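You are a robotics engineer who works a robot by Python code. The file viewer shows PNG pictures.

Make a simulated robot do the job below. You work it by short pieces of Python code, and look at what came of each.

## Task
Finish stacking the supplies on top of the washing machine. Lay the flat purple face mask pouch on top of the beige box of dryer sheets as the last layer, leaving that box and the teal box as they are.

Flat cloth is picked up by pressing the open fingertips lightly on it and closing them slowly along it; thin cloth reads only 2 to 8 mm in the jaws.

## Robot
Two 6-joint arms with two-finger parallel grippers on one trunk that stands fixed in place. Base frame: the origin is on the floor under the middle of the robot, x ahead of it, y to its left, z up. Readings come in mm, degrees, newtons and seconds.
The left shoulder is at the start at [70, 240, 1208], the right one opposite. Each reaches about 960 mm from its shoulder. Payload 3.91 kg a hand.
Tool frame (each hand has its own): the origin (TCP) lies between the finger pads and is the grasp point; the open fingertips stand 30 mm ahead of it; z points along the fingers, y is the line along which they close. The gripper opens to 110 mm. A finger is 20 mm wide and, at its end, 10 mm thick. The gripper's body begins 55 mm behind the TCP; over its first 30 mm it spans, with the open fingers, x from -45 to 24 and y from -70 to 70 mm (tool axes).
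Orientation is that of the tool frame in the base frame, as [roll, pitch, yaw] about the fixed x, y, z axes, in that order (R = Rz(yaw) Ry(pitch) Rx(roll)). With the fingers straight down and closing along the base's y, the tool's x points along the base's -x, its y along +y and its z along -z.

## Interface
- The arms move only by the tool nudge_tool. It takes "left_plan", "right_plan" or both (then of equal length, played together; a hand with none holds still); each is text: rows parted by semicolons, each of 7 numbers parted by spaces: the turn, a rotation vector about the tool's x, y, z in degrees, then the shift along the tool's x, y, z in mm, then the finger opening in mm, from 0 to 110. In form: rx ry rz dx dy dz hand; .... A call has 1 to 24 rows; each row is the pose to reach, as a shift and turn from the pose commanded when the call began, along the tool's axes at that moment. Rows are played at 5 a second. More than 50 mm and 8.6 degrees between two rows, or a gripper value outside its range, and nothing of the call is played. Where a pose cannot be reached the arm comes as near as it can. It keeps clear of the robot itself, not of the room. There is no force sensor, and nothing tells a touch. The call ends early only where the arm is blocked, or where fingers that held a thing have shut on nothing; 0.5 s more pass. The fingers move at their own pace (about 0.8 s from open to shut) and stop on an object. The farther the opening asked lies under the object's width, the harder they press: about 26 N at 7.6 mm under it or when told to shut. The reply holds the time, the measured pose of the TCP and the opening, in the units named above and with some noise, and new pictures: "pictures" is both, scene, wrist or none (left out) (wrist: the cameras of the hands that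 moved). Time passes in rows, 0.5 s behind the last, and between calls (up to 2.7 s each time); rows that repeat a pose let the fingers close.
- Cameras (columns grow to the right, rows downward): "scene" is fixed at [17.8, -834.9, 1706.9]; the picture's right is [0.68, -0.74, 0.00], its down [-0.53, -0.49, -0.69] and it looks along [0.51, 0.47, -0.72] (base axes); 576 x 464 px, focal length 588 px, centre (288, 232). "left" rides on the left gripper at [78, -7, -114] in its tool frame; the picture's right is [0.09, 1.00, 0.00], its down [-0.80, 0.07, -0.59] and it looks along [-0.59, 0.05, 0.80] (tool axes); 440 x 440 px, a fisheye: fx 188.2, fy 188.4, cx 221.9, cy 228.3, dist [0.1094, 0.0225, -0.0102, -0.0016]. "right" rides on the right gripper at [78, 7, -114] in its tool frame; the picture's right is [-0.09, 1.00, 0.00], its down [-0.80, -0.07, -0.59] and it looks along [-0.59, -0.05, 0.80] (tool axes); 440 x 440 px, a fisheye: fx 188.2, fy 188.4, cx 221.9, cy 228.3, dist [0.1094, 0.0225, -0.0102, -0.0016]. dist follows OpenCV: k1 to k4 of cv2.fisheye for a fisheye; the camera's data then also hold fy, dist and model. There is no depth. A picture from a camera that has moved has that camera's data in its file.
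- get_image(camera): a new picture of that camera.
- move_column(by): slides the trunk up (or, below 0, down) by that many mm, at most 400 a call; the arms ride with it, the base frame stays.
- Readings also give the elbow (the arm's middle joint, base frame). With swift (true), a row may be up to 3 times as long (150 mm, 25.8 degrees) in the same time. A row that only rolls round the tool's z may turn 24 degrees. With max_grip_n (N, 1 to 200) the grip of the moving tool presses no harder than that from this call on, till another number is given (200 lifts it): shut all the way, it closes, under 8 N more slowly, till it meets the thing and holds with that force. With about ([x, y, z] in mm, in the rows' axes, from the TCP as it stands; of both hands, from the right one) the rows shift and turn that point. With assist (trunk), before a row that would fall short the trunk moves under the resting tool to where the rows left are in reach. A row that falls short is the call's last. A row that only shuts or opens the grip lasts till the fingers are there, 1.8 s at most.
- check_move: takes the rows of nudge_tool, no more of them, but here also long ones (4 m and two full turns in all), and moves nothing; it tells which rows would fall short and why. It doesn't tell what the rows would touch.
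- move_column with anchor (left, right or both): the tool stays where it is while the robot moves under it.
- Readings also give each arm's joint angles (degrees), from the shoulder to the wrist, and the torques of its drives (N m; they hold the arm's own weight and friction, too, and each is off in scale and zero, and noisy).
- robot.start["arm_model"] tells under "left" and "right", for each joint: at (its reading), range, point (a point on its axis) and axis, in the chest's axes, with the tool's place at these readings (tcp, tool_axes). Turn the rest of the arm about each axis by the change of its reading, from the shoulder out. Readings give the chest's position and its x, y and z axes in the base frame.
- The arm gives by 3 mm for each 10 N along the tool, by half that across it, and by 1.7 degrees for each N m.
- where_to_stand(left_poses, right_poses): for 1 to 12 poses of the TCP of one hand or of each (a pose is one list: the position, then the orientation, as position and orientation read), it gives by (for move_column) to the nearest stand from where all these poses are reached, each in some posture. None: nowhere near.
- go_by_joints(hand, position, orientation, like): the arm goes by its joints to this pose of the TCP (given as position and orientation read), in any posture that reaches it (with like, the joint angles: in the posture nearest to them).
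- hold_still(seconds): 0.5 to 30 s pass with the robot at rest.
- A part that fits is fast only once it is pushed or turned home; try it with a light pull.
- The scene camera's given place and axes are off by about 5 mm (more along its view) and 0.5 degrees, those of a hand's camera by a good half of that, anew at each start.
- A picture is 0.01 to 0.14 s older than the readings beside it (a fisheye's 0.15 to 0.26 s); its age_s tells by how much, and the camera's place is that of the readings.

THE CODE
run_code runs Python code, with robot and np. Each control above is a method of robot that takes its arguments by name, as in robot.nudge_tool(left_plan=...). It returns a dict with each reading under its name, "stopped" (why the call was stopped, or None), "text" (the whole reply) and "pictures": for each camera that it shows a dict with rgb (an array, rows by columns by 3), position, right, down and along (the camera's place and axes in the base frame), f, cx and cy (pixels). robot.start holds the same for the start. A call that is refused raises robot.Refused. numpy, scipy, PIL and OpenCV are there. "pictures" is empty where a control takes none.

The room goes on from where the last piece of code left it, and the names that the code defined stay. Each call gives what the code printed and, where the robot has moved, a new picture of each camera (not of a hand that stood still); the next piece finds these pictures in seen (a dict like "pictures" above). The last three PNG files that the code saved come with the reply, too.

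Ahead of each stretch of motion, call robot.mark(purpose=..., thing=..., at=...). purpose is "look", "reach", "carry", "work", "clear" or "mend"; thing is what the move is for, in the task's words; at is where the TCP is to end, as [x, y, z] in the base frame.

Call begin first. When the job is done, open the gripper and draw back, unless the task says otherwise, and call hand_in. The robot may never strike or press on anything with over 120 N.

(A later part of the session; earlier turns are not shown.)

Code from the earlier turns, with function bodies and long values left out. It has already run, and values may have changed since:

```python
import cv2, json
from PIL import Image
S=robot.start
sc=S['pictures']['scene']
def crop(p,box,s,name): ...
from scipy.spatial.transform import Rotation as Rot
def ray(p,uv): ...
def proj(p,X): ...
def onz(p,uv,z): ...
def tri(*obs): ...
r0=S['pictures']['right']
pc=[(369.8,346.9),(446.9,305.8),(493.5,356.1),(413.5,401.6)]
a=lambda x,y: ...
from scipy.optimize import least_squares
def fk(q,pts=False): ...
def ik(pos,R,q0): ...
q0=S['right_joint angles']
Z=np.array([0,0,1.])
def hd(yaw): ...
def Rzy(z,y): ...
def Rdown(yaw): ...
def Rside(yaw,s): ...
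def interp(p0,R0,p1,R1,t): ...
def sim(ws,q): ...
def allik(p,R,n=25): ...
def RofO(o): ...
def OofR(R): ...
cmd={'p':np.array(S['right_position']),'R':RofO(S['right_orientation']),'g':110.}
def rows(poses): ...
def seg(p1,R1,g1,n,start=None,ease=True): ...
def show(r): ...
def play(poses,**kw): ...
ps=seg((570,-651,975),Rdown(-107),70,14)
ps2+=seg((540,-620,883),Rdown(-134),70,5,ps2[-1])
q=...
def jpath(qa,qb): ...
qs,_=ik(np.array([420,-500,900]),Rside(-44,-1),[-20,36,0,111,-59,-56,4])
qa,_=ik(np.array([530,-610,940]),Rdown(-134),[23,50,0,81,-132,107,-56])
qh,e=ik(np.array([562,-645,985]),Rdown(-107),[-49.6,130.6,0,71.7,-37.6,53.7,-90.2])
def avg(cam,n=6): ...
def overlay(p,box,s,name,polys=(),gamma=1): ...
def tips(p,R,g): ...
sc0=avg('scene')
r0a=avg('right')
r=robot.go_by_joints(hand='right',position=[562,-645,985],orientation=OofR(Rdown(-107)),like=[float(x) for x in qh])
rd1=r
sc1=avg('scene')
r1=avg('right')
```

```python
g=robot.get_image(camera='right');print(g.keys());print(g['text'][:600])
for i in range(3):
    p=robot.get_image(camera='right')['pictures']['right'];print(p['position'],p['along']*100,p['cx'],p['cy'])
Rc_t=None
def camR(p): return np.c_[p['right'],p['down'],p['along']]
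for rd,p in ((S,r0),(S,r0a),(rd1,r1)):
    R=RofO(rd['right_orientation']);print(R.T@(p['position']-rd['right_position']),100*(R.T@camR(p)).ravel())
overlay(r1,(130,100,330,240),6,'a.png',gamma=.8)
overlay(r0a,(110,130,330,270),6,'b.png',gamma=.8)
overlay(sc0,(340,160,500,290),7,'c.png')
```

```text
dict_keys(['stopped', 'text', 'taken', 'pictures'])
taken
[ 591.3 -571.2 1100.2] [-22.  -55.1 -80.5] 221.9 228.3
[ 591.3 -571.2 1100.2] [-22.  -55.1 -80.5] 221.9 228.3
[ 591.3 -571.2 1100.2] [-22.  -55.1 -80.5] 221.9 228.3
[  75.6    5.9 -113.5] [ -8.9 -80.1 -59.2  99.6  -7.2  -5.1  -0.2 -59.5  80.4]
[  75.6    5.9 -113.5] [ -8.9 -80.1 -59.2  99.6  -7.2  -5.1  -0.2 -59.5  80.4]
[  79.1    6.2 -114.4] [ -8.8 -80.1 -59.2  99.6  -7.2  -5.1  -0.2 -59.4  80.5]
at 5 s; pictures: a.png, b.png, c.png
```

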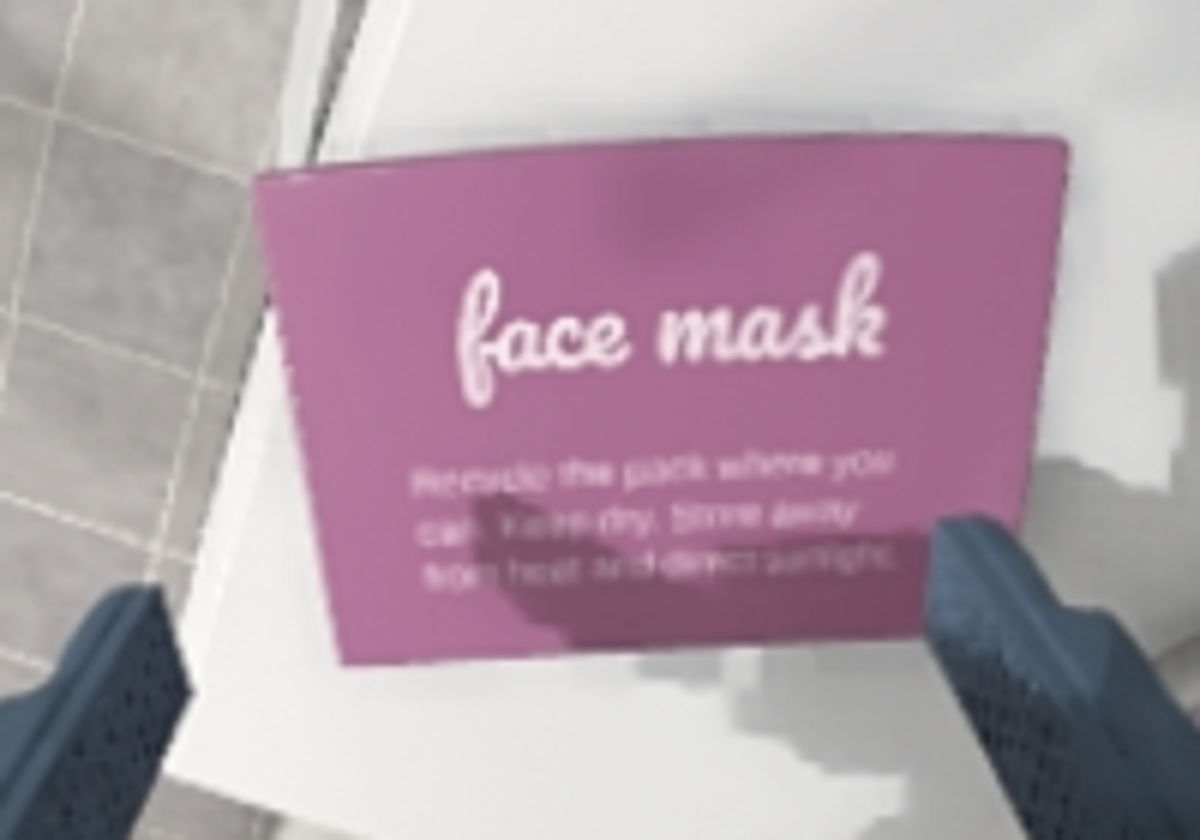

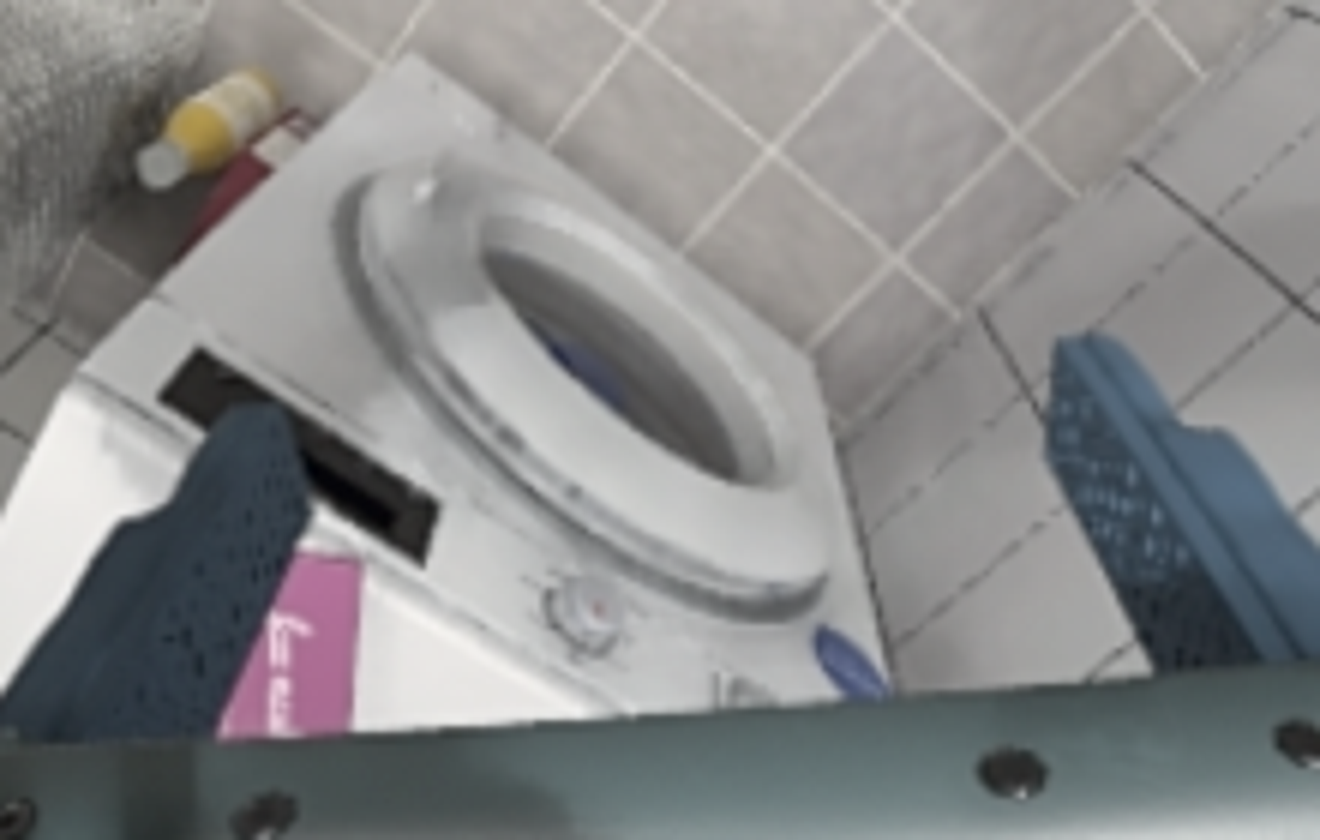

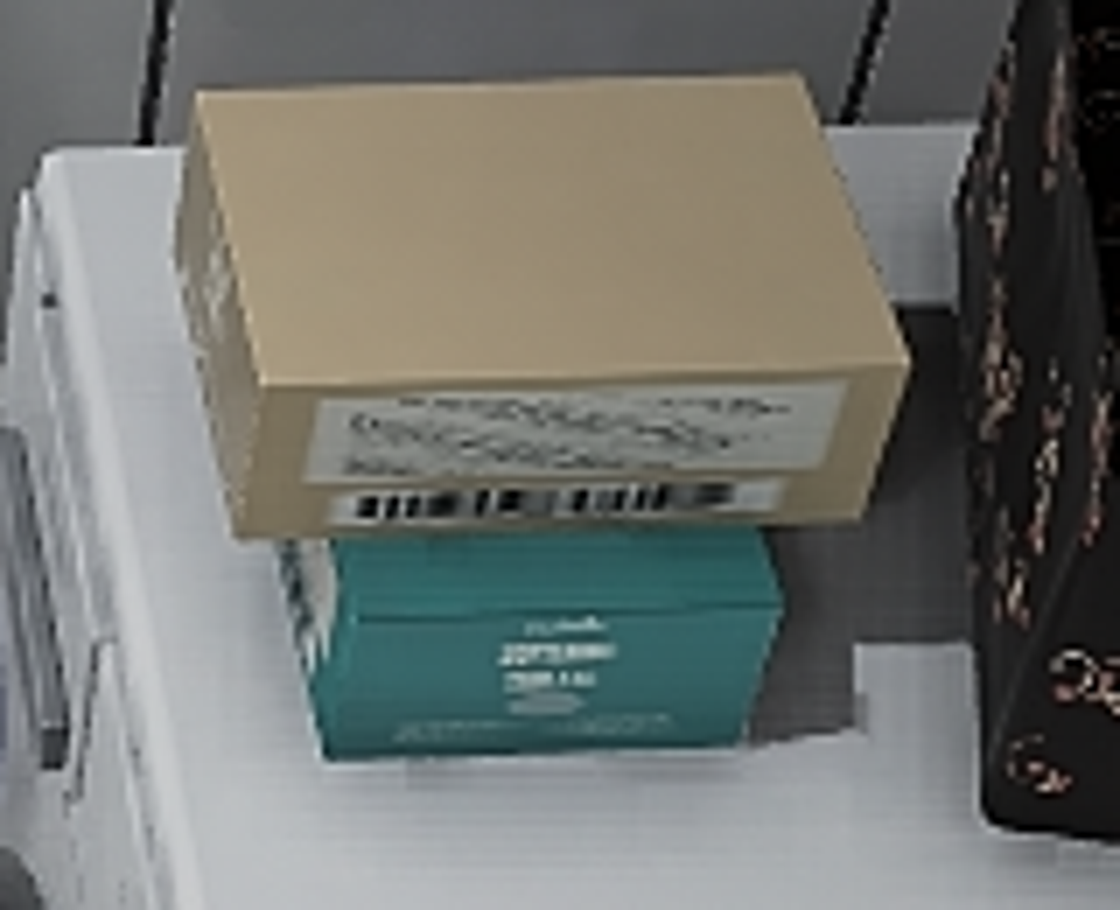

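```python
Rct=RofO(S['right_orientation']).T@camR(r0); tct=np.array([78,6.7,-114.])
def tool(p):
    R=camR(p)@Rct.T;return p['position']-R@tct,R
def px(x0,y0,s): return lambda x,y:np.array((x0+x/s-.5,y0+y/s-.5))
def corr(p,x):
    e=x[6:12] if p.get('model')=='fisheye' else x[:6]
    R=camR(p);R2=R@Rot.from_rotvec(e[3:],degrees=True).as_matrix();q=dict(p)
    q.update(position=p['position']+R@e[:3],right=R2[:,0],down=R2[:,1],along=R2[:,2]);return q
sb=px(350,290,7);sa=px(316,130,4);sx=px(340,160,7);h1=px(130,100,6);h1b=px(0,0,3);h0=px(110,130,6)
obs={'A':[(sc,sb(142,400)),(r1,h1(252,179)),(r0,h0(362,558))],
'B':[(sc,sb(683,113)),(r1,h1(1072,137))],
'D':[(sc,sb(448,787)),(r1,h1(340,666))],
'fb':[(sc,sb(410,478)),(r1,h1(478,400))],
'ft':[(sc,sb(361,390)),(r1,h1(482,276)),(r0,h0(310,630))],
'kt':[(sc,sb(625,252)),(r1,h1(866,260))],
't0':[(sc,sx(325,760)),(r1,h1b(832,28))],
't1':[(sc,sx(745,746)),(r1,h1b(1079,192))],
't2':[(sc,sx(783,603)),(r1,h1b(1177,176))]}
known=[]
p0_,R0_=tool(r0);p1_,R1_=tool(r1)
known+=[(sc,p0_+R0_@[10,-63,29],px(170,190,8)(308,712),1.),(sc,p1_+R1_@[-10,-63,29],sa(328,851),1.)]
for X,uv in (([10,-55,30],h1(160,586)),([-10,-55,30],h1(193,692)),([10,55,30],h1(935,520)),([-10,55,30],h1(922,635))): known.append((r1,p1_+R1_@X,uv,1.))
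same=[['A','B','D','fb','ft','kt'],['t0','t1']]
def ba():
    names=list(obs);X0=np.concatenate([np.zeros(12)]+[tri(*obs[n])[0] for n in names])
    def f(x):
        P=dict(zip(names,x[12:].reshape(-1,3)));r=[x[:12]/[4,4,7,.4,.4,.4,2,2,3,.25,.25,.25]]
        for n in names:
            for p,uv in obs[n]: r.append((proj(corr(p,x),P[n])-uv)/.5)
        for p,X,uv,s in known: r.append((proj(corr(p,x),X)-uv)/s)
        for gq in same:
            z=np.array([P[n][2] for n in gq]);r.append((z-z.mean())/.5)
        return np.concatenate(r)
    s=least_squares(f,X0,loss='soft_l1',f_scale=2);C=np.sqrt(np.diag(np.linalg.inv(s.jac.T@s.jac)))
    print('cal',np.round(s.x[:12],2).tolist(),'rms',np.sqrt(np.mean(s.fun**2)),'max',np.abs(s.fun).max())
    P=dict(zip(names,s.x[12:].reshape(-1,3)))
    for n,c in zip(names,C[12:].reshape(-1,3)): print(n,P[n],c)
    return s.x[:12],P
cal,P=ba()
zt=P['A'][2];Q=[onz(corr(sc,cal),c,zt) for c in pc];print(Q,np.mean(Q,0),[np.linalg.norm(Q[i]-Q[(i+1)%4]) for i in range(4)])
```

```text
cal [4.06, -2.76, -1.08, 0.09, 0.57, 0.18, 1.22, 0.64, 1.43, -0.17, -0.06, -0.03] rms 0.601019205239127 max 1.729151860817126
A [ 523.2 -577.4  856.5] [0.8 0.7 1.5]
B [ 684.4 -629.   856.8] [1.1 1.  1.6]
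D [ 487.  -689.   856.7] [0.8 0.9 1.5]
fb [ 547.4 -638.8  857. ] [0.7 0.8 1.5]
ft [ 559.5 -615.   857. ] [0.7 0.7 1.5]
kt [ 636.2 -640.5  856.9] [0.9 0.9 1.6]
t0 [ 686.5 -495.2  851.1] [1.8 1.5 3.5]
t1 [ 769.7 -575.9  851. ] [2.7 1.1 3.5]
t2 [ 768.7 -575.1  909. ] [3.9 1.1 4.1]
[array([ 522.2, -577.8,  856.5]), array([ 684.4, -628.9,  856.5]), array([ 646.8, -741.8,  856.5]), array([ 487.5, -688.7,  856.5])] [ 585.2 -659.3  856.5] [np.float64(170.05670144397112), np.float64(118.98452149929477), np.float64(167.85474659572063), np.float64(116.245891987486)]
at 5 s; pictures: none, as the robot has not moved
```

```python
c=corr(sc,cal);ch=corr(r1,cal)
w0=onz(c,sa(305,1262),848);w1=onz(c,sa(119,210),848);print(w0,w1)
U=(w1-w0)/np.linalg.norm(w1-w0);V=np.cross(U,Z);yawV=np.degrees(np.arctan2(V[1],V[0]));print(yawV)
W0=w0*[1,1,0]
def uvz(X): X=np.array(X)-W0;return np.array([X@U,X@V,X[2]])
def W(u,v,z): return W0+u*U+v*V+z*Z
print([uvz(x) for x in Q],uvz(np.mean(Q,0)))
for uv in (h1(268,312),h1(165,770),h1(322,160),h1(368,5),h1(355,150)): print('edge',uvz(onz(ch,uv,848)))
print('teal',uvz(P['t0']),uvz(P['t1']))
print('beige low',[uvz(onz(c,sx(*k),909)) for k in ((236,538),(864,521),(176,250))])
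for z in (960,965,970): print([uvz(onz(c,sx(*k),z)) for k in ((262,384),(909,360),(797,72),(196,92))])
print('knob',uvz(tri((c,sa(133,712)),(corr(r0,cal),h0(595,606)))[0]))
pp=np.array([585.5,-659.3,885])
ps=seg(pp,Rdown(-107.8),64,6);ps2=ps+seg(pp-40*V+15*U,Rdown(yawV-90),64,6,ps[-1])
print(robot.check_move(right_plan=rows(ps2))['text'])
q=qh
for p,R,g in ps2:
    q,e=ik(p,R,q);print(p,q,round(e,1))
```

```text
[ 410.5 -702.6  848. ] [ 832.5 -281.9  848. ]
-45.087185587058705
[array([167.2,  -9.6, 856.5]), array([246. , 141.2, 856.5]), array([139.7, 194.5, 856.5]), array([ 64.3,  44.5, 856.5])] [154.3  92.7 856.5]
edge [140.3   1.5 848. ]
edge [  5.9   7.7 848. ]
edge [175.7   2.6 848. ]
edge [208.3   1.1 848. ]
edge [180.1   8.4 848. ]
teal [341.9  48.  851.1] [343.8 163.9 851. ]
beige low [array([373. ,  21.6, 909. ]), array([371.6, 191. , 909. ]), array([486.1,  21.4, 909. ])]
[array([379.8,  23.7, 960. ]), array([381., 194., 960.]), array([496.6, 192.9, 960. ]), array([495.6,  23.3, 960. ])]
[array([374.8,  22.4, 965. ]), array([376. , 191.5, 965. ]), array([490.8, 190.5, 965. ]), array([489.8,  21.9, 965. ])]
[array([369.8,  21. , 970. ]), array([371., 189., 970.]), array([485., 188., 970.]), array([484. ,  20.6, 970. ])]
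knob [297.  -23.9 794.8]
every row is in reach
[ 564.8 -646.7  973. ] [-48.7 130.    0.   73.5 -39.2  53.1 -88.7] 0.0
[ 569.  -649.2  955.4] [-52.  130.8   0.   71.8 -36.6  51.5 -90.3] 0.0
[ 573.8 -652.1  935. ] [-55.9 131.8   0.   69.7 -33.2  49.8 -92.4] 0.0
[ 578.5 -655.1  914.6] [-59.8 132.9   0.   67.2 -29.5  48.3 -94.7] 0.0
[ 582.7 -657.6  897. ] [-63.3 133.9   0.   65.  -26.1  47.4 -96.8] 0.0
[ 585.5 -659.3  885. ] [-65.7 134.6   0.   63.3 -23.7  46.8 -98.2] 0.0
[ 583.4 -654.6  885. ] [-65.  134.5   0.   64.7 -24.7  46.2 -93.9] 0.0
[ 580.3 -647.8  885. ] [-64.  134.4   0.   66.6 -26.2  45.3 -87.6] 0.0
[ 576.7 -639.8  885. ] [-62.9 134.2   0.   68.8 -27.9  44.3 -80.3] 0.0
[ 573.1 -631.9  885. ] [-61.9 134.1   0.   71.  -29.5  43.4 -72.9] 0.0
[ 570.  -625.1  885. ] [-61.  134.    0.   72.8 -31.   42.6 -66.5] 0.0
[ 567.9 -620.4  885. ] [-60.5 133.9   0.   74.  -32.   42.1 -62.2] 0.0
at 5 s; pictures: scene
```

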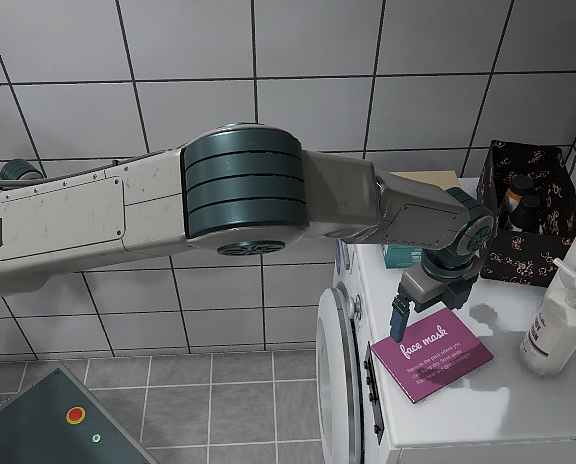

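```python
pp=np.array([584,-657.5,885])
ps=seg(pp+7*Z,Rdown(-107.8),64,6);ps=[(p,R,max(64,110-16*(i+1))) for i,(p,R,g) in enumerate(ps)]
ps+=[(pp+d*Z,Rdown(-107.8),64) for d in (3.5,1.5,0)]
robot.mark(purpose='reach',thing='purple face mask pouch',at=pp.tolist())
rd2=play(ps)
sc2=avg('scene');r2=avg('right');print(tool(r2)[0],tool(r1)[0])
overlay(corr(r2,cal),(100,60,380,260),4,'a.png',[Q])
overlay(corr(sc2,cal),(350,290,510,420),7,'b.png',tips(*tool(r2),64))
```

```text
time 6.7
stopped None
right_position [583.6, -657.3, 887.9]
right_orientation [-179.9, 0.1, 72.2]
right_grip_width 64.7
right_joint angles [-63.5, 134.1, 0.0, 66.0, -26.5, 46.0, -95.9]
right_joint torques [17.27, 8.05, 0.12, -3.62, 0.15, -0.17, 0.08]
right_elbow [335.8, -535.5, 1315.3]
chest position [5.0, -4.3, 1208.0]
[ 584.7 -656.4  887.9] [ 562.4 -643.8  986.1]
at 7 s; pictures: scene, right, a.png, b.png
```

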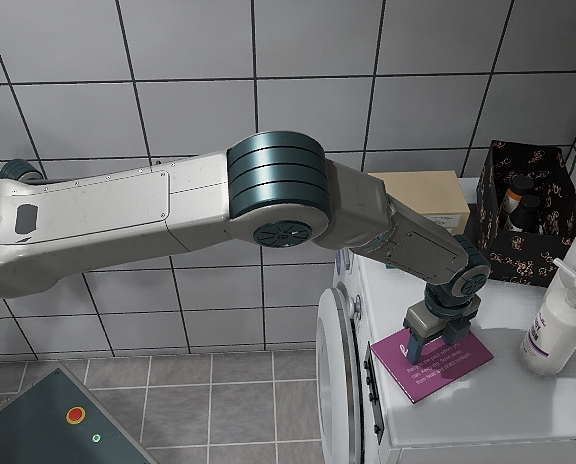

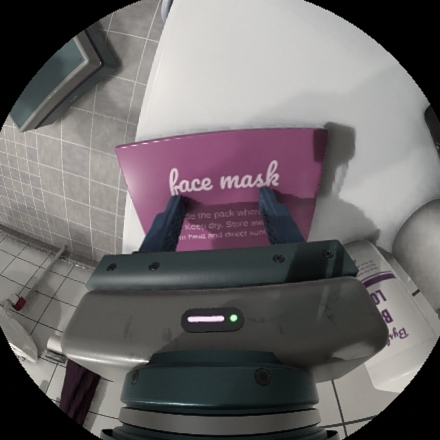

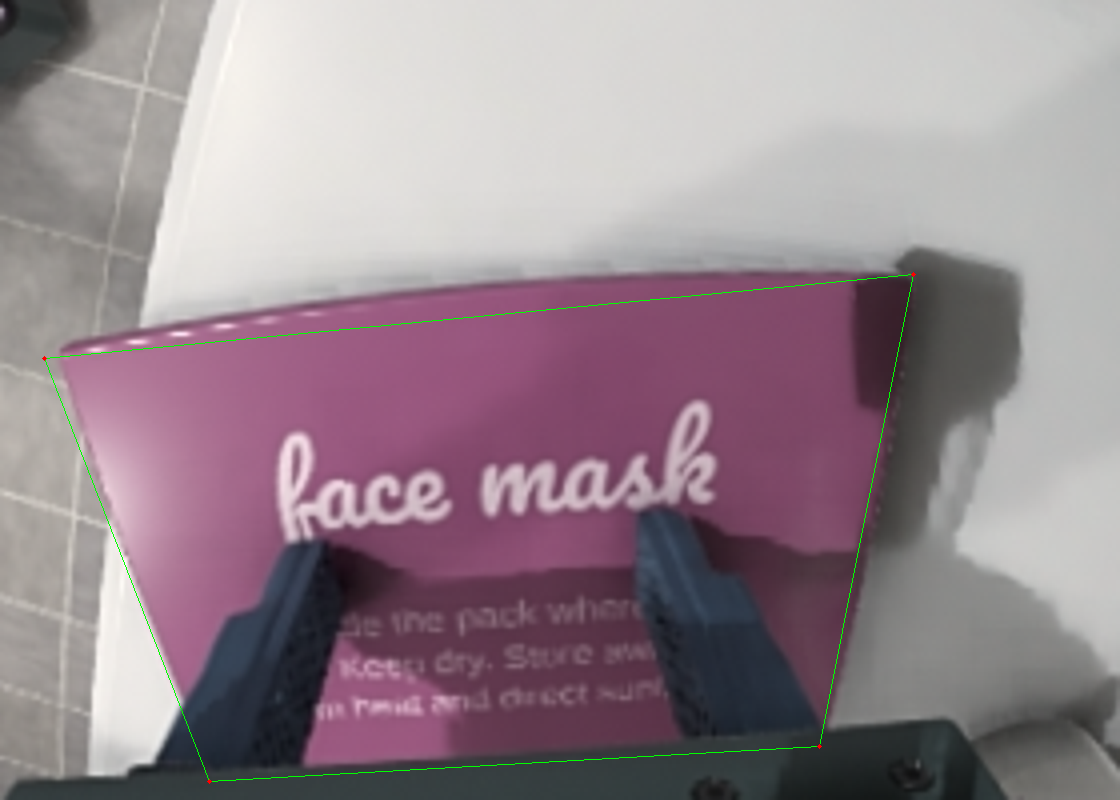

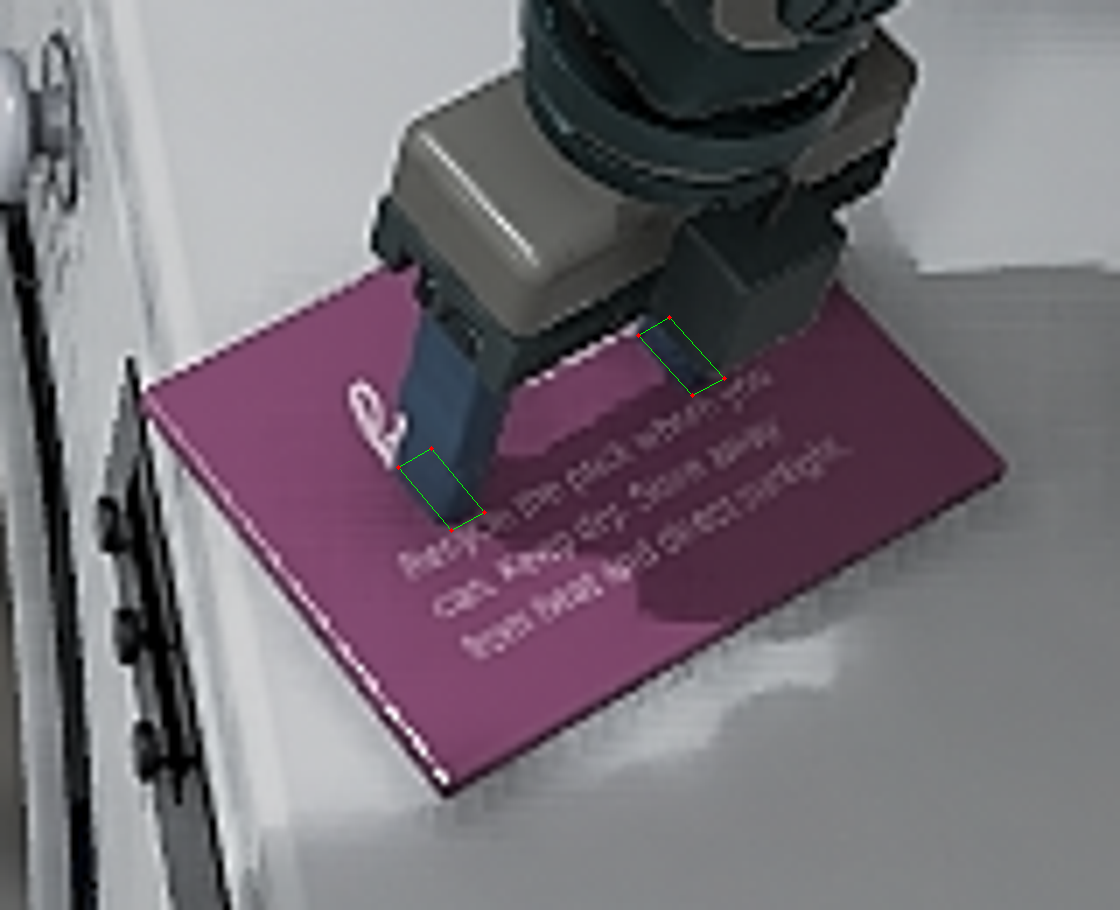

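```python
pe=pp-44*V+15*U
robot.mark(purpose='work',thing='purple face mask pouch',at=pe.tolist())
rd3=play(seg(pe,Rdown(yawV-90),64,9))
sc3=avg('scene');r3=avg('right');print(tool(r3)[0])
overlay(corr(r3,cal),(100,60,380,260),4,'a.png')
overlay(corr(sc3,cal),(330,290,490,420),7,'b.png')
```

```text
time 9.1
stopped None
right_position [563.9, -615.5, 887.0]
right_orientation [179.9, 0.0, 45.2]
right_grip_width 64.3
right_joint angles [-58.3, 133.3, 0.0, 76.9, -35.4, 41.5, -59.4]
right_joint torques [14.71, 7.61, -0.02, -2.03, 0.2, -0.12, 0.11]
right_elbow [320.1, -539.6, 1335.6]
chest position [5.5, -4.1, 1208.5]
[ 564.7 -616.5  887. ]
at 9 s; pictures: scene, right, a.png, b.png
```

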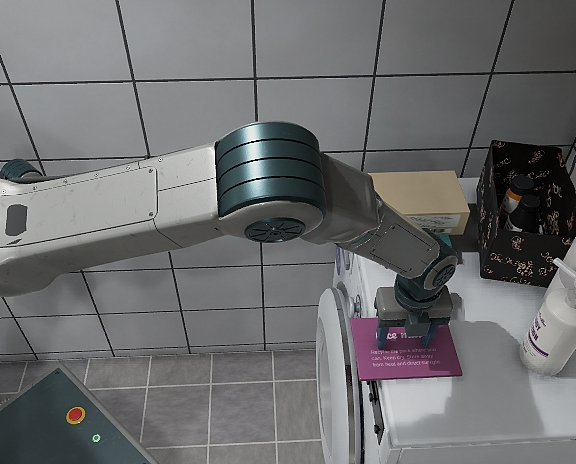

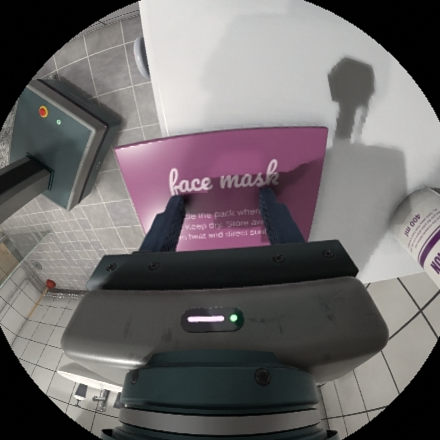

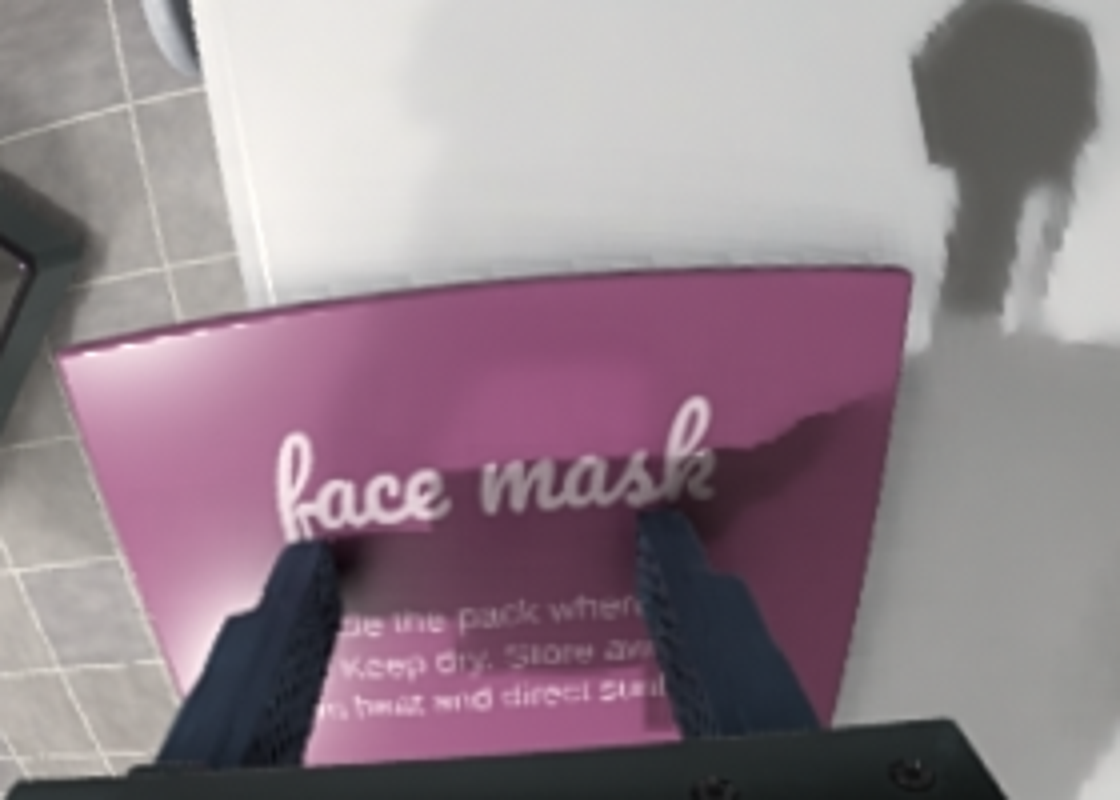

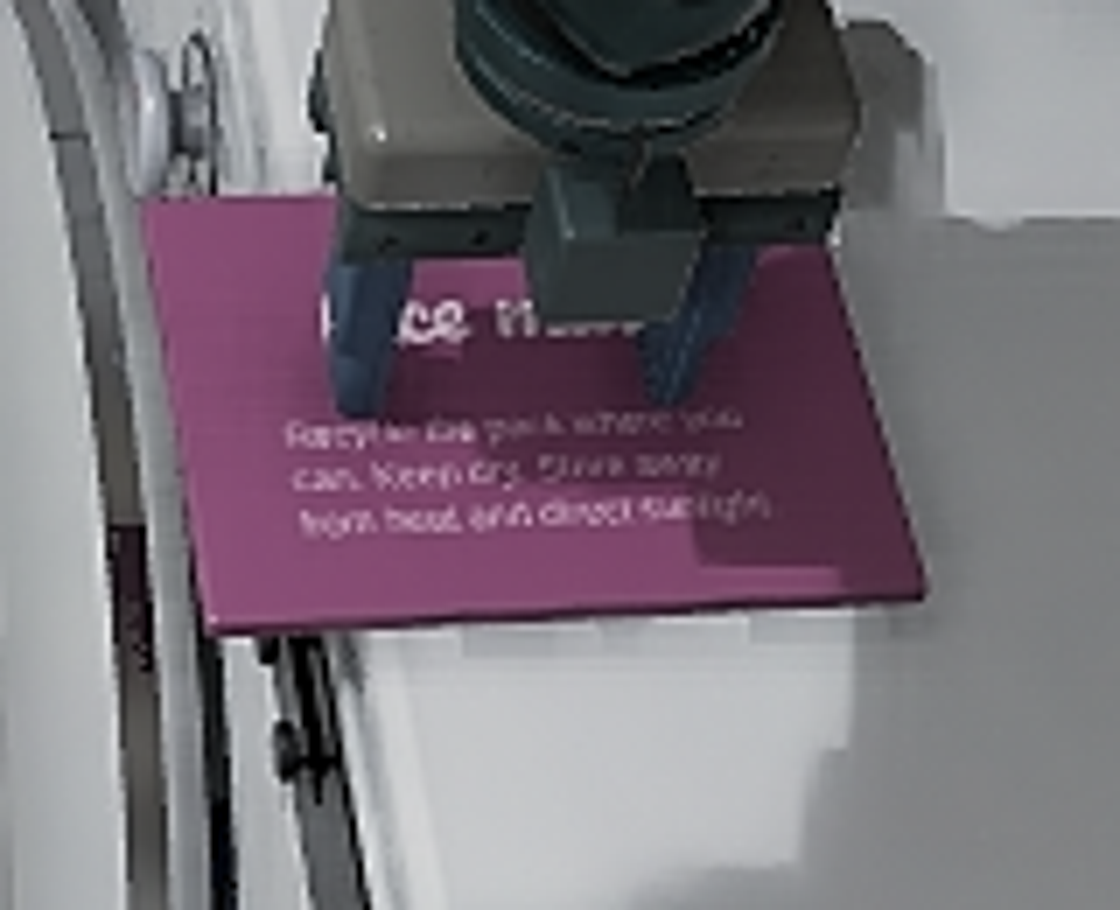

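```python
h2=px(100,60,4);s3=px(330,290,7)
obs['A'].append((r2,h2(60,353)));obs['ft'].append((r2,h2(295,440)));obs['kt'].append((r2,h2(699,407)))
obs['A3']=[(sc3,s3(139,201)),(r3,h2(55,355))]
p3_,R3_=tool(r3)
known+=[(sc3,p3_+R3_@[-10,-36,30],s3(358,417),.7),(sc3,p3_+R3_@[-10,36,30],s3(670,405),1.)]
same[0].append('A3')
cal,P=ba();c=corr(sc,cal);ch=corr(r3,cal)
print('scene',[uvz(onz(c,s3(*k),857.3)) for k in ((139,201),(208,624),(928,588))])
print('hand',[uvz(onz(ch,h2(*k),857.3)) for k in ((55,355),(182,695),(914,274),(833,720))])
print('edge',[uvz(onz(ch,h2(*k),848)) for k in ((247,305),(205,80))])
print('thick',[uvz(onz(c,s3(560,618),z)) for z in (850,851,852,853)],uvz(onz(c,s3(560,606),857.3)))
def handpts(p,R,g):
    L=[[x,s*(g/2+y),z] for x in(-10,10) for s in(1,-1) for y,z in((0,30),(10,30),(18,0),(22,-50))]
    L+=[[x,y,z] for x in(-45,24) for y in(-75,75) for z in(-55,-120)]+[[x,y,z] for x in(60,105) for y in(-20,30) for z in(-95,-145)]
    return np.array([uvz(p+R@np.array(l)) for l in L])
def bd(X,lo,hi): return np.linalg.norm(np.maximum(np.maximum(np.array(lo)-X,X-np.array(hi)),0),axis=1).min()
def clear(p,R,g):
    X=handpts(p,R,g);return [round(bd(X,*b)) for b in (((110,-37,850),(230,135,858)),((0,-10,0),(600,600,851)),((340,20,850),(490,192,968)),((50,-70,0),(550,0,730)),((270,-35,770),(325,0,820)))]
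pre=W(169,-100,854.5);Rs=Rside(yawV,-1)
qs,e=ik(pre,Rs,qs);print(qs,e)
q3=np.array(rd3['right_joint angles'])
for pm,t in ((W(169,0,950),0),(W(169,-30,925),.2),(W(169,-50,920),.3)):
    Rm=interp(pm,cmd['R'],pm,Rs,t)[1];qa,e=ik(pm,Rm,q3);print(uvz(pm),t,qa,e)
    for s in np.linspace(0,1,9):
        p,R=fk(qa*(1-s)+qs*s);print('   ',uvz(p),clear(p,R,40))
```

```text
cal [3.0, -2.47, -4.0, 0.08, 0.67, 0.23, 0.89, 0.56, 0.78, -0.24, 0.03, 0.26] rms 0.8056125416742068 max 2.7236312988348543
A [ 524.2 -577.9  853.8] [0.7 0.5 1.1]
B [ 686.2 -630.2  854.4] [1.  0.9 1.1]
D [ 486.8 -690.2  854.5] [0.8 0.8 1.1]
fb [ 547.7 -639.8  854.7] [0.7 0.7 1.1]
ft [ 560.1 -616.   854.7] [0.6 0.6 1.1]
kt [ 637.6 -641.7  854.5] [0.7 0.7 1.1]
t0 [ 689.1 -494.7  847.6] [1.7 1.4 3.2]
t1 [ 773.6 -576.7  847.5] [2.6 1.1 3.3]
t2 [ 772.9 -575.7  905.8] [3.9 1.  4.1]
A3 [ 546.5 -518.8  854.4] [0.7 0.7 1.1]
scene [array([225.5, -36.2, 857.3]), array([106.5, -35. , 857.3]), array([107.6, 134.3, 857.3])]
hand [array([226.3, -32. , 857.3]), array([141. , -31.1, 857.3]), array([227.1, 134.2, 857.3]), array([117.6, 135. , 857.3])]
edge [array([227.7,   6.4, 848. ]), array([269.5,   6.8, 848. ])]
thick [array([108.1,  48.8, 850. ]), array([107.6,  48.5, 851. ]), array([107. ,  48.3, 852. ]), array([106.4,  48. , 853. ])] [107.1  47.5 857.3]
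[-19.5  29.2   0.  113.6 -61.7 -56.4  -1.6] 2.62611285840525e-13
[169.   0. 950.] 0 [-43.5 127.8   0.   89.2 -51.6  47.  -45.8] 1.3948965865508748e-13
    [169.   0. 950.] [62, 69, 101, 190, 135]
    [162.   -0.4 915. ] [25, 33, 126, 153, 108]
    [164.5  -4.2 889.6] [0, 7, 146, 129, 87]
    [171.4  -9.8 874.4] [0, 0, 132, 114, 73]
    [178.  -17.2 867.7] [0, 0, 124, 96, 63]
    [180.8 -27.8 866.3] [0, 0, 124, 69, 68]
    [178.9 -43.4 865.8] [0, 0, 133, 57, 80]
    [173.7 -66.8 862.6] [3, 22, 154, 71, 87]
    [ 169.  -100.   854.5] [36, 60, 184, 92, 98]
[169. -30. 925.] 0.2 [-27.5 101.2   0.   99.2 -69.   38.3 -18.5] 1.1099362377278536e-12
    [169. -30. 925.] [33, 40, 151, 161, 110]
    [194.1 -36.  907.2] [14, 21, 127, 142, 84]
    [214.2 -39.7 899.6] [6, 14, 107, 134, 67]
    [226.  -41.7 898.1] [7, 14, 95, 115, 57]
    [228.  -43.4 898.6] [8, 16, 93, 96, 56]
    [220.6 -47.3 896.9] [3, 17, 101, 83, 59]
    [205.8 -56.3 889.8] [2, 19, 119, 79, 65]
    [187.2 -73.1 875.6] [2, 29, 148, 84, 76]
    [ 169.  -100.   854.5] [36, 60, 184, 92, 98]
[169. -50. 920.] 0.3 [-22.4  90.    0.  102.1 -80.8  33.7  -1.8] 27.482019887539305
    [188.6 -36.2 910.2] [16, 23, 131, 144, 89]
    [217.2 -45.2 903.2] [8, 19, 108, 136, 68]
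    [237.  -50.4 903.8] [13, 24, 94, 126, 54]
    [246.1 -52.4 907.7] [18, 29, 87, 110, 55]
    [244.2 -53.2 910.4] [14, 33, 89, 99, 60]
    [232.4 -55.4 908.2] [16, 33, 99, 92, 62]
    [213.5 -62.1 898.4] [12, 29, 117, 88, 65]
    [191.  -76.1 880.3] [4, 32, 148, 88, 74]
    [ 169.  -100.   854.5] [36, 60, 184, 92, 98]
at 9 s; pictures: none, as the robot has not moved
```

```python
for pm,t,pre in ((W(169,-30,965),0,W(167,-135,880)),(W(169,-45,955),0,W(167,-130,885)),(W(169,-45,950),.1,W(167,-130,885))):
    qs,e2=ik(pre,Rs,qs)
    Rm=interp(pm,cmd['R'],pm,Rs,t)[1];qa,e=ik(pm,Rm,q3);print(uvz(pm),t,qa,e,qs,e2)
    for s in np.linspace(0,1,11):
        p,R,J=fk(qa*(1-s)+qs*s,True);print('   ',uvz(p),clear(p,R,36),J[3])
pl=cmd['p']
lift=[(pl+4*Z,cmd['R'],64),(pl+14*Z,cmd['R'],64)]
for s in (.2,.45,.7,.9,1):
    a0=pl+14*Z;a1=pl+55*Z
    lift.append(((1-s)**2*a0+2*s*(1-s)*a1+s*s*pm,interp(pm,cmd['R'],pm,Rm,s*s)[1],64-28*s))
print([uvz(x[0]) for x in lift])
print(robot.check_move(right_plan=rows(lift))['text'])
print(robot.where_to_stand(right_poses=[[*W(167,v,z).tolist(),*OofR(Rs)] for v,z in ((-130,885),(-46,854))]+[[*W(430,v,z).tolist(),*OofR(Rs)] for v,z in ((-10,970),(-120,1000))])['text'])
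```

```text
[169. -30. 965.] 0 [-37.3 124.7   0.   96.  -59.3  49.4 -38.4] 7.298387275369782e-13 [-23.1  28.5   0.  121.1 -61.1 -59.5  -5.4] 3.9698712004658654e-13
    [169. -30. 965.] [77, 84, 115, 205, 147] [ 228.8 -576.5 1381.5]
    [177.5 -38.1 931.1] [41, 48, 122, 169, 113] [ 189.5 -610.8 1337.1]
    [191.  -46.7 907.7] [17, 26, 137, 145, 88] [ 149.7 -634.7 1286.8]
    [205.5 -54.3 894.4] [4, 21, 126, 132, 73] [ 110.8 -647.4 1232.1]
    [217.4 -60.5 889.7] [0, 25, 117, 127, 59] [  74.1 -648.7 1174.5]
    [223.9 -65.7 890.8] [3, 30, 113, 110, 55] [  40.7 -638.5 1115.8]
    [223.4 -71.2 894.5] [9, 36, 115, 97, 58] [  11.5 -617.  1057.9]
    [215.5 -78.7 897.6] [17, 42, 125, 95, 67] [ -12.7 -584.9 1002.4]
    [201.6 -90.4 897.2] [26, 51, 142, 105, 80] [ -31.5 -543.1  951.3]
    [ 184.3 -108.6  891.5] [39, 67, 169, 120, 97] [ -44.6 -492.8  906.2]
    [ 167. -135.  880.] [68, 95, 205, 127, 121] [ -51.9 -435.3  868.7]
[169. -45. 955.] 0 [-37.1 123.6   0.   98.8 -62.6  48.4 -35.1] 1.6292575353444225e-13 [-22.6  29.6   0.  121.3 -59.9 -60.1  -5.8] 2.1778286818047385e-13
    [169. -45. 955.] [67, 74, 111, 195, 139] [ 223.9 -580.9 1377. ]
    [182.2 -53.8 925. ] [35, 45, 119, 163, 107] [ 185.4 -613.5 1332.9]
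    [199.  -61.7 906. ] [15, 34, 134, 143, 83] [ 146.6 -635.9 1283.4]
    [215.4 -67.5 897.2] [8, 34, 122, 134, 68] [ 108.9 -647.7 1229.6]
    [227.8 -71.1 896.4] [11, 37, 113, 134, 58] [  73.5 -648.6 1173.1]
    [233.4 -73.3 900.4] [19, 41, 111, 117, 58] [  41.3 -638.4 1115.6]
    [230.9 -75.6 905.8] [24, 45, 113, 106, 64] [  13.2 -617.6 1058.6]
    [220.8 -80.1 909.1] [27, 51, 123, 104, 73] [ -10.  -586.5 1004.1]
    [204.6 -89.2 907.5] [31, 56, 139, 111, 84] [ -28.  -546.2  953.6]
    [ 185.4 -105.2  899.5] [38, 66, 167, 123, 99] [ -40.5 -497.6  908.8]
    [ 167. -130.  885.] [63, 90, 202, 130, 119] [ -47.5 -442.1  871.1]
[169. -45. 950.] 0.1 [-30.1 111.9   0.  100.5 -66.3  45.4 -25.5] 2.4513874906040157e-13 [-22.6  29.6   0.  121.3 -59.9 -60.1  -5.8] 2.1778286818047385e-13
    [169. -45. 950.] [60, 67, 139, 188, 134] [ 165.1 -620.1 1329.8]
    [191.2 -55.  925.9] [34, 46, 143, 162, 103] [ 136.  -638.  1282.2]
    [212.9 -63.2 912.3] [20, 39, 123, 148, 80] [ 107.2 -647.7 1232.1]
    [230.6 -69.1 907.5] [18, 41, 110, 144, 64] [  79.4 -649.1 1180.6]
    [241.9 -72.6 908.7] [27, 45, 102, 132, 60] [  53.1 -642.  1128.8]
    [245.3 -74.8 912.7] [34, 49, 102, 118, 64] [  28.9 -626.6 1077.7]
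    [240.2 -77.2 916.4] [35, 54, 108, 111, 71] [   7.3 -603.3 1028.5]
    [227.6 -81.8 917. ] [37, 58, 120, 111, 77] [ -11.4 -572.4  982.3]
    [209.2 -90.8 912.4] [36, 60, 138, 116, 85] [ -26.9 -534.8  940. ]
    [ 188.  -106.3  901.7] [40, 68, 166, 125, 98] [ -39.  -491.   902.7]
    [ 167. -130.  885.] [63, 90, 202, 130, 119] [ -47.5 -442.1  871.1]
[array([169.7,  46.5, 889. ]), array([169.7,  46.5, 899. ]), array([169.7,  42.9, 914.2]), array([169.6,  28. , 929.6]), array([169.4,   1.7, 941.2]), array([169.1, -27.6, 947.7]), array([169., -45., 950.])]
every row is in reach
by: 0.0
at 9 s; pictures: scene
```

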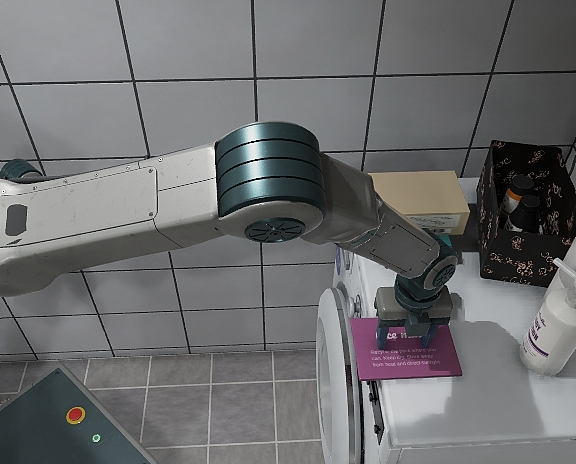

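```python
pm=W(169,-55,966);pre=W(167,-135,890)
Rm=interp(pm,cmd['R'],pm,Rs,.1)[1];qa,e=ik(pm,Rm,q3);qs,e2=ik(pre,Rs,qs)
mc=np.min([clear(*fk(qa*(1-s)+qs*s),36) for s in np.linspace(0,1,21)],0);print(e,e2,mc);assert mc.min()>28
lift=[(pl+4*Z,cmd['R'],64),(pl+14*Z,cmd['R'],64)]
for s in (.2,.45,.7,.9,1):
    a0=pl+14*Z;a1=pl+55*Z
    lift.append(((1-s)**2*a0+2*s*(1-s)*a1+s*s*pm,interp(pm,cmd['R'],pm,Rm,s*s)[1],64-28*s))
t=robot.check_move(right_plan=rows(lift))['text'];print(t);assert 'every row' in t
robot.mark(purpose='reach',thing='purple face mask pouch',at=pre.tolist())
play(lift)
rd4=robot.go_by_joints(hand='right',position=pre.tolist(),orientation=OofR(Rs),like=[float(x) for x in qs]);show(rd4)
cmd.update(p=pre,R=Rs)
sc4=avg('scene');r4=avg('right');print(uvz(tool(r4)[0]))
overlay(corr(r4,cal),(60,60,380,300),4,'a.png')
overlay(corr(sc4,cal),(220,260,490,440),5,'b.png',tips(*tool(r4),36))
```

```text
3.0708806803295214e-12 5.656204175056564e-13 [ 38  60  94 126  75]
every row is in reach
time 11.5
stopped None
right_position [491.7, -543.8, 965.8]
right_orientation [-178.6, -12.8, 31.7]
right_grip_width 35.5
right_joint angles [-23.2, 107.3, 0.0, 104.3, -73.2, 51.5, -19.9]
right_joint torques [10.06, 18.32, 0.22, -1.73, -0.02, -0.37, -0.13]
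right_elbow [135.0, -631.3, 1312.2]
chest position [6.0, -4.6, 1208.4]
time 16.0
stopped None
right_position [432.8, -488.8, 889.0]
right_orientation [-90.1, 0.1, -134.8]
right_grip_width 35.5
right_joint angles [-23.3, 28.9, 0.0, 123.0, -60.2, -60.4, -7.0]
right_joint torques [1.34, 9.2, -0.49, 7.92, -0.71, -0.21, 0.03]
right_elbow [-55.7, -433.3, 867.7]
chest position [5.2, -3.9, 1208.4]
[ 168.2 -135.4  889.6]
at 16 s; pictures: scene, right, a.png, b.png
```

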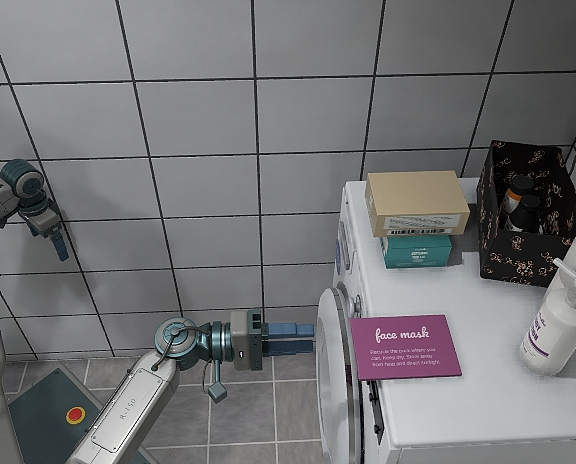

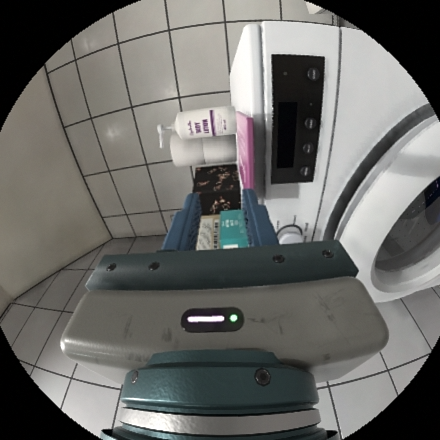

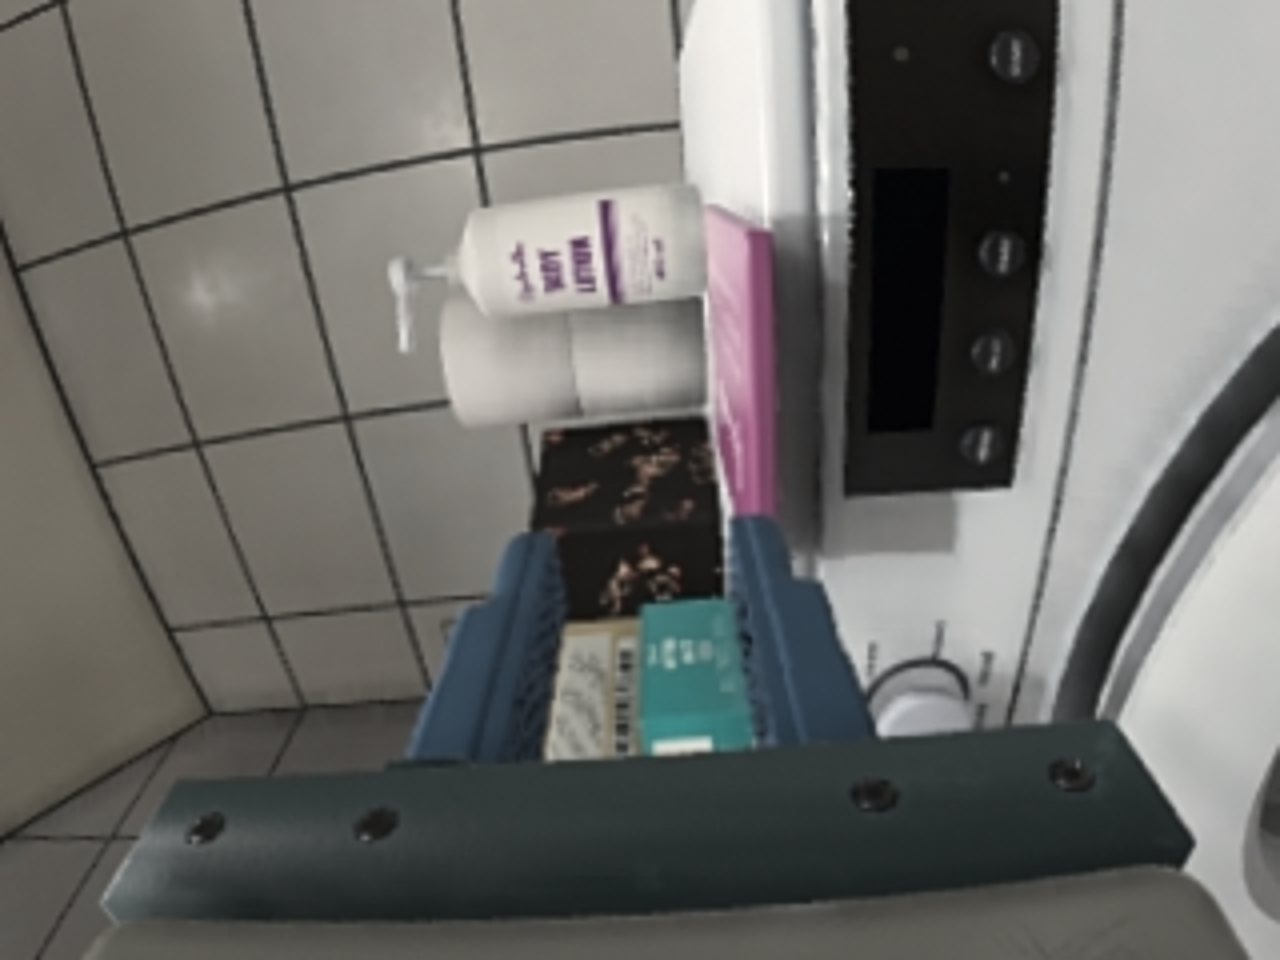

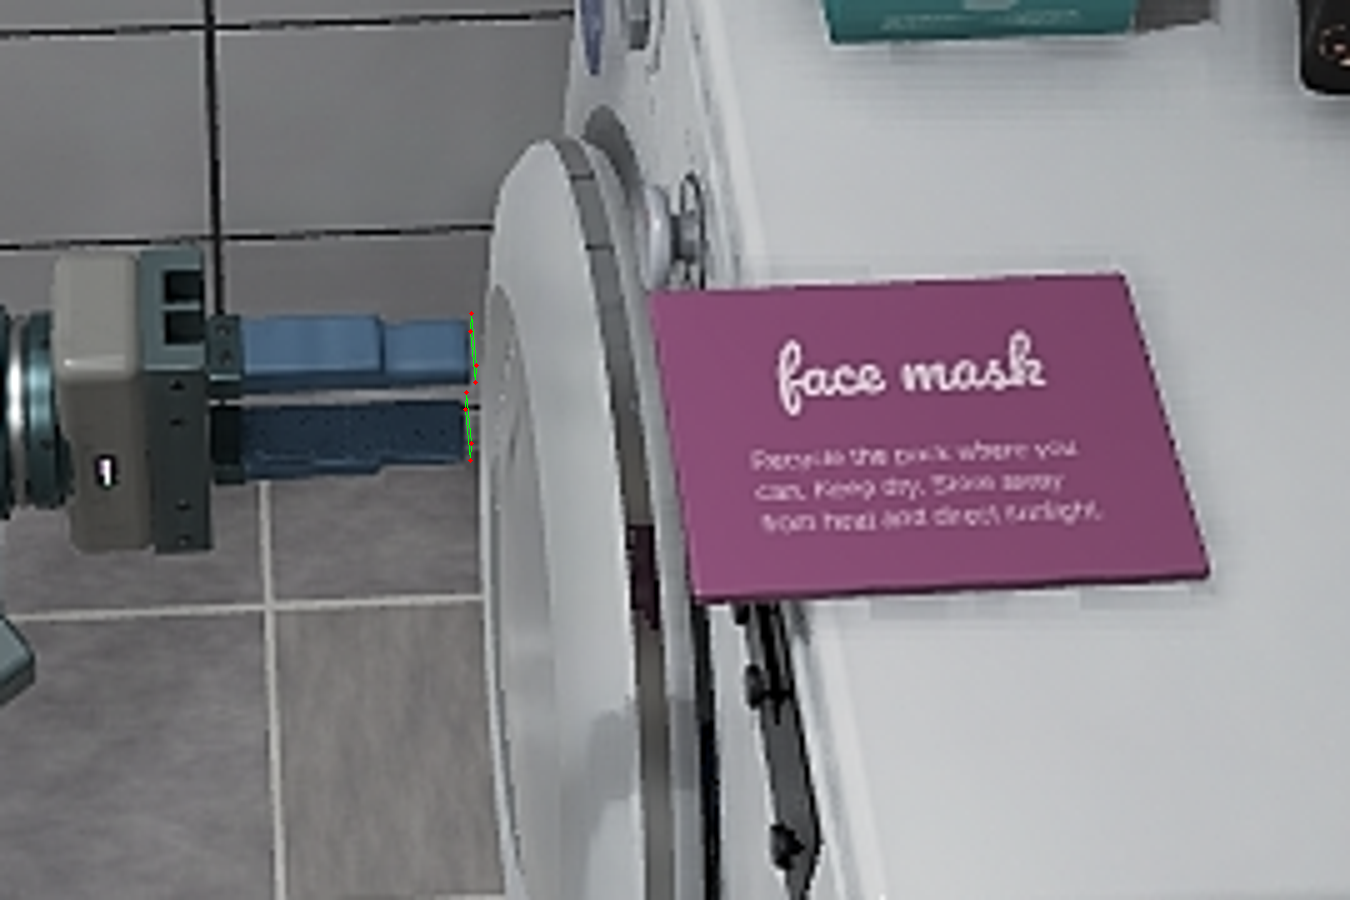

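```python
h4=px(60,60,4);s4=px(220,260,5);p4_,R4_=tool(r4)
obs['D3']=[(sc4,s4(697,595)),(r4,h4(750,231))]
obs['C3']=[(sc4,s4(1211,569)),(r4,h4(706,204))]
obs['B3']=[(sc4,s4(1124,272)),(r3,h2(914,274))]
obs['t2'].append((r4,h4(640,604)))
same[0]+=['D3','C3','B3']
known+=[(sc4,p4_+R4_@[-10,18,30],s4(463,400),1.),(sc4,p4_+R4_@[10,-18,30],s4(470,383),1.)]
cal,P=ba()
print({k:uvz(v) for k,v in P.items()})
def onplane(p,uv,n,val):
    o,d=ray(p,uv);return o+d*(val-(o-W0)@n)/(d@n)
ch=corr(r4,cal)
print([uvz(onplane(ch,h4(*k),V,-34)) for k in ((750,231),(773,233),(753,400),(777,400))])
print('beige',[uvz(onplane(ch,h4(*k),U,373)) for k in ((564,622),(546,755),(639,620),(640,755))])
print('panel',[uvz(onplane(ch,h4(*k),V,-5)) for k in ((847,495),(1012,486),(985,445))])
```

```text
cal [2.15, -2.28, -1.3, 0.11, 0.76, 0.2, 0.82, 0.56, 0.26, -0.33, 0.05, 0.31] rms 0.7868876901346047 max 2.442255325124003
A [ 524.7 -577.9  855.1] [0.6 0.5 0.8]
B [ 686.  -630.2  855.8] [0.9 0.7 0.8]
D [ 487.1 -689.9  855.9] [0.7 0.7 0.8]
fb [ 547.9 -639.6  856.1] [0.7 0.7 0.8]
ft [ 560.4 -615.8  856. ] [0.5 0.5 0.8]
kt [ 637.5 -641.4  855.9] [0.6 0.6 0.8]
t0 [ 688.8 -495.2  849.3] [1.7 1.2 3.1]
t1 [ 772.9 -576.9  849.1] [2.5 0.9 3.1]
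t2 [ 770.3 -576.   909.4] [1.6 0.8 1.3]
A3 [ 547.1 -519.1  855.7] [0.7 0.7 0.8]
D3 [ 463.3 -601.1  856. ] [0.9 0.7 0.7]
C3 [ 583.6 -720.3  855.8] [1.  0.9 0.8]
B3 [ 666.6 -637.8  856.2] [0.7 0.8 0.8]
{'A': array([168.9,  -7.7, 855.1]), 'B': array([246.2, 143.2, 855.8]), 'D': array([ 63.2,  45.1, 855.9]), 'fb': array([141.8,  52.4, 856.1]), 'ft': array([167.5,  44.3, 856. ]), 'kt': array([204. , 116.9, 855.9]), 't0': array([343.5,  49.6, 849.3]), 't1': array([345.4, 166.8, 849.1]), 't2': array([344.2, 164.3, 909.4]), 'A3': array([226.3, -33.5, 855.7]), 'D3': array([109. , -34.6, 856. ]), 'C3': array([110. , 134.7, 855.8]), 'B3': array([227.1, 134.9, 856.2])}
[array([109.2, -34. , 856.1]), array([110.1, -34. , 850. ]), array([156., -34., 857.]), array([156.5, -34. , 850. ])]
beige [array([373. , 197.3, 966.7]), array([373. ,  60.1, 965.2]), array([373. , 191.7, 913.3]), array([373. ,  54.8, 912. ])]
panel [array([201.3,  -5. , 821. ]), array([201.1,  -5. , 759.1]), array([185. ,  -5. , 771.8])]
at 16 s; pictures: none, as the robot has not moved
```

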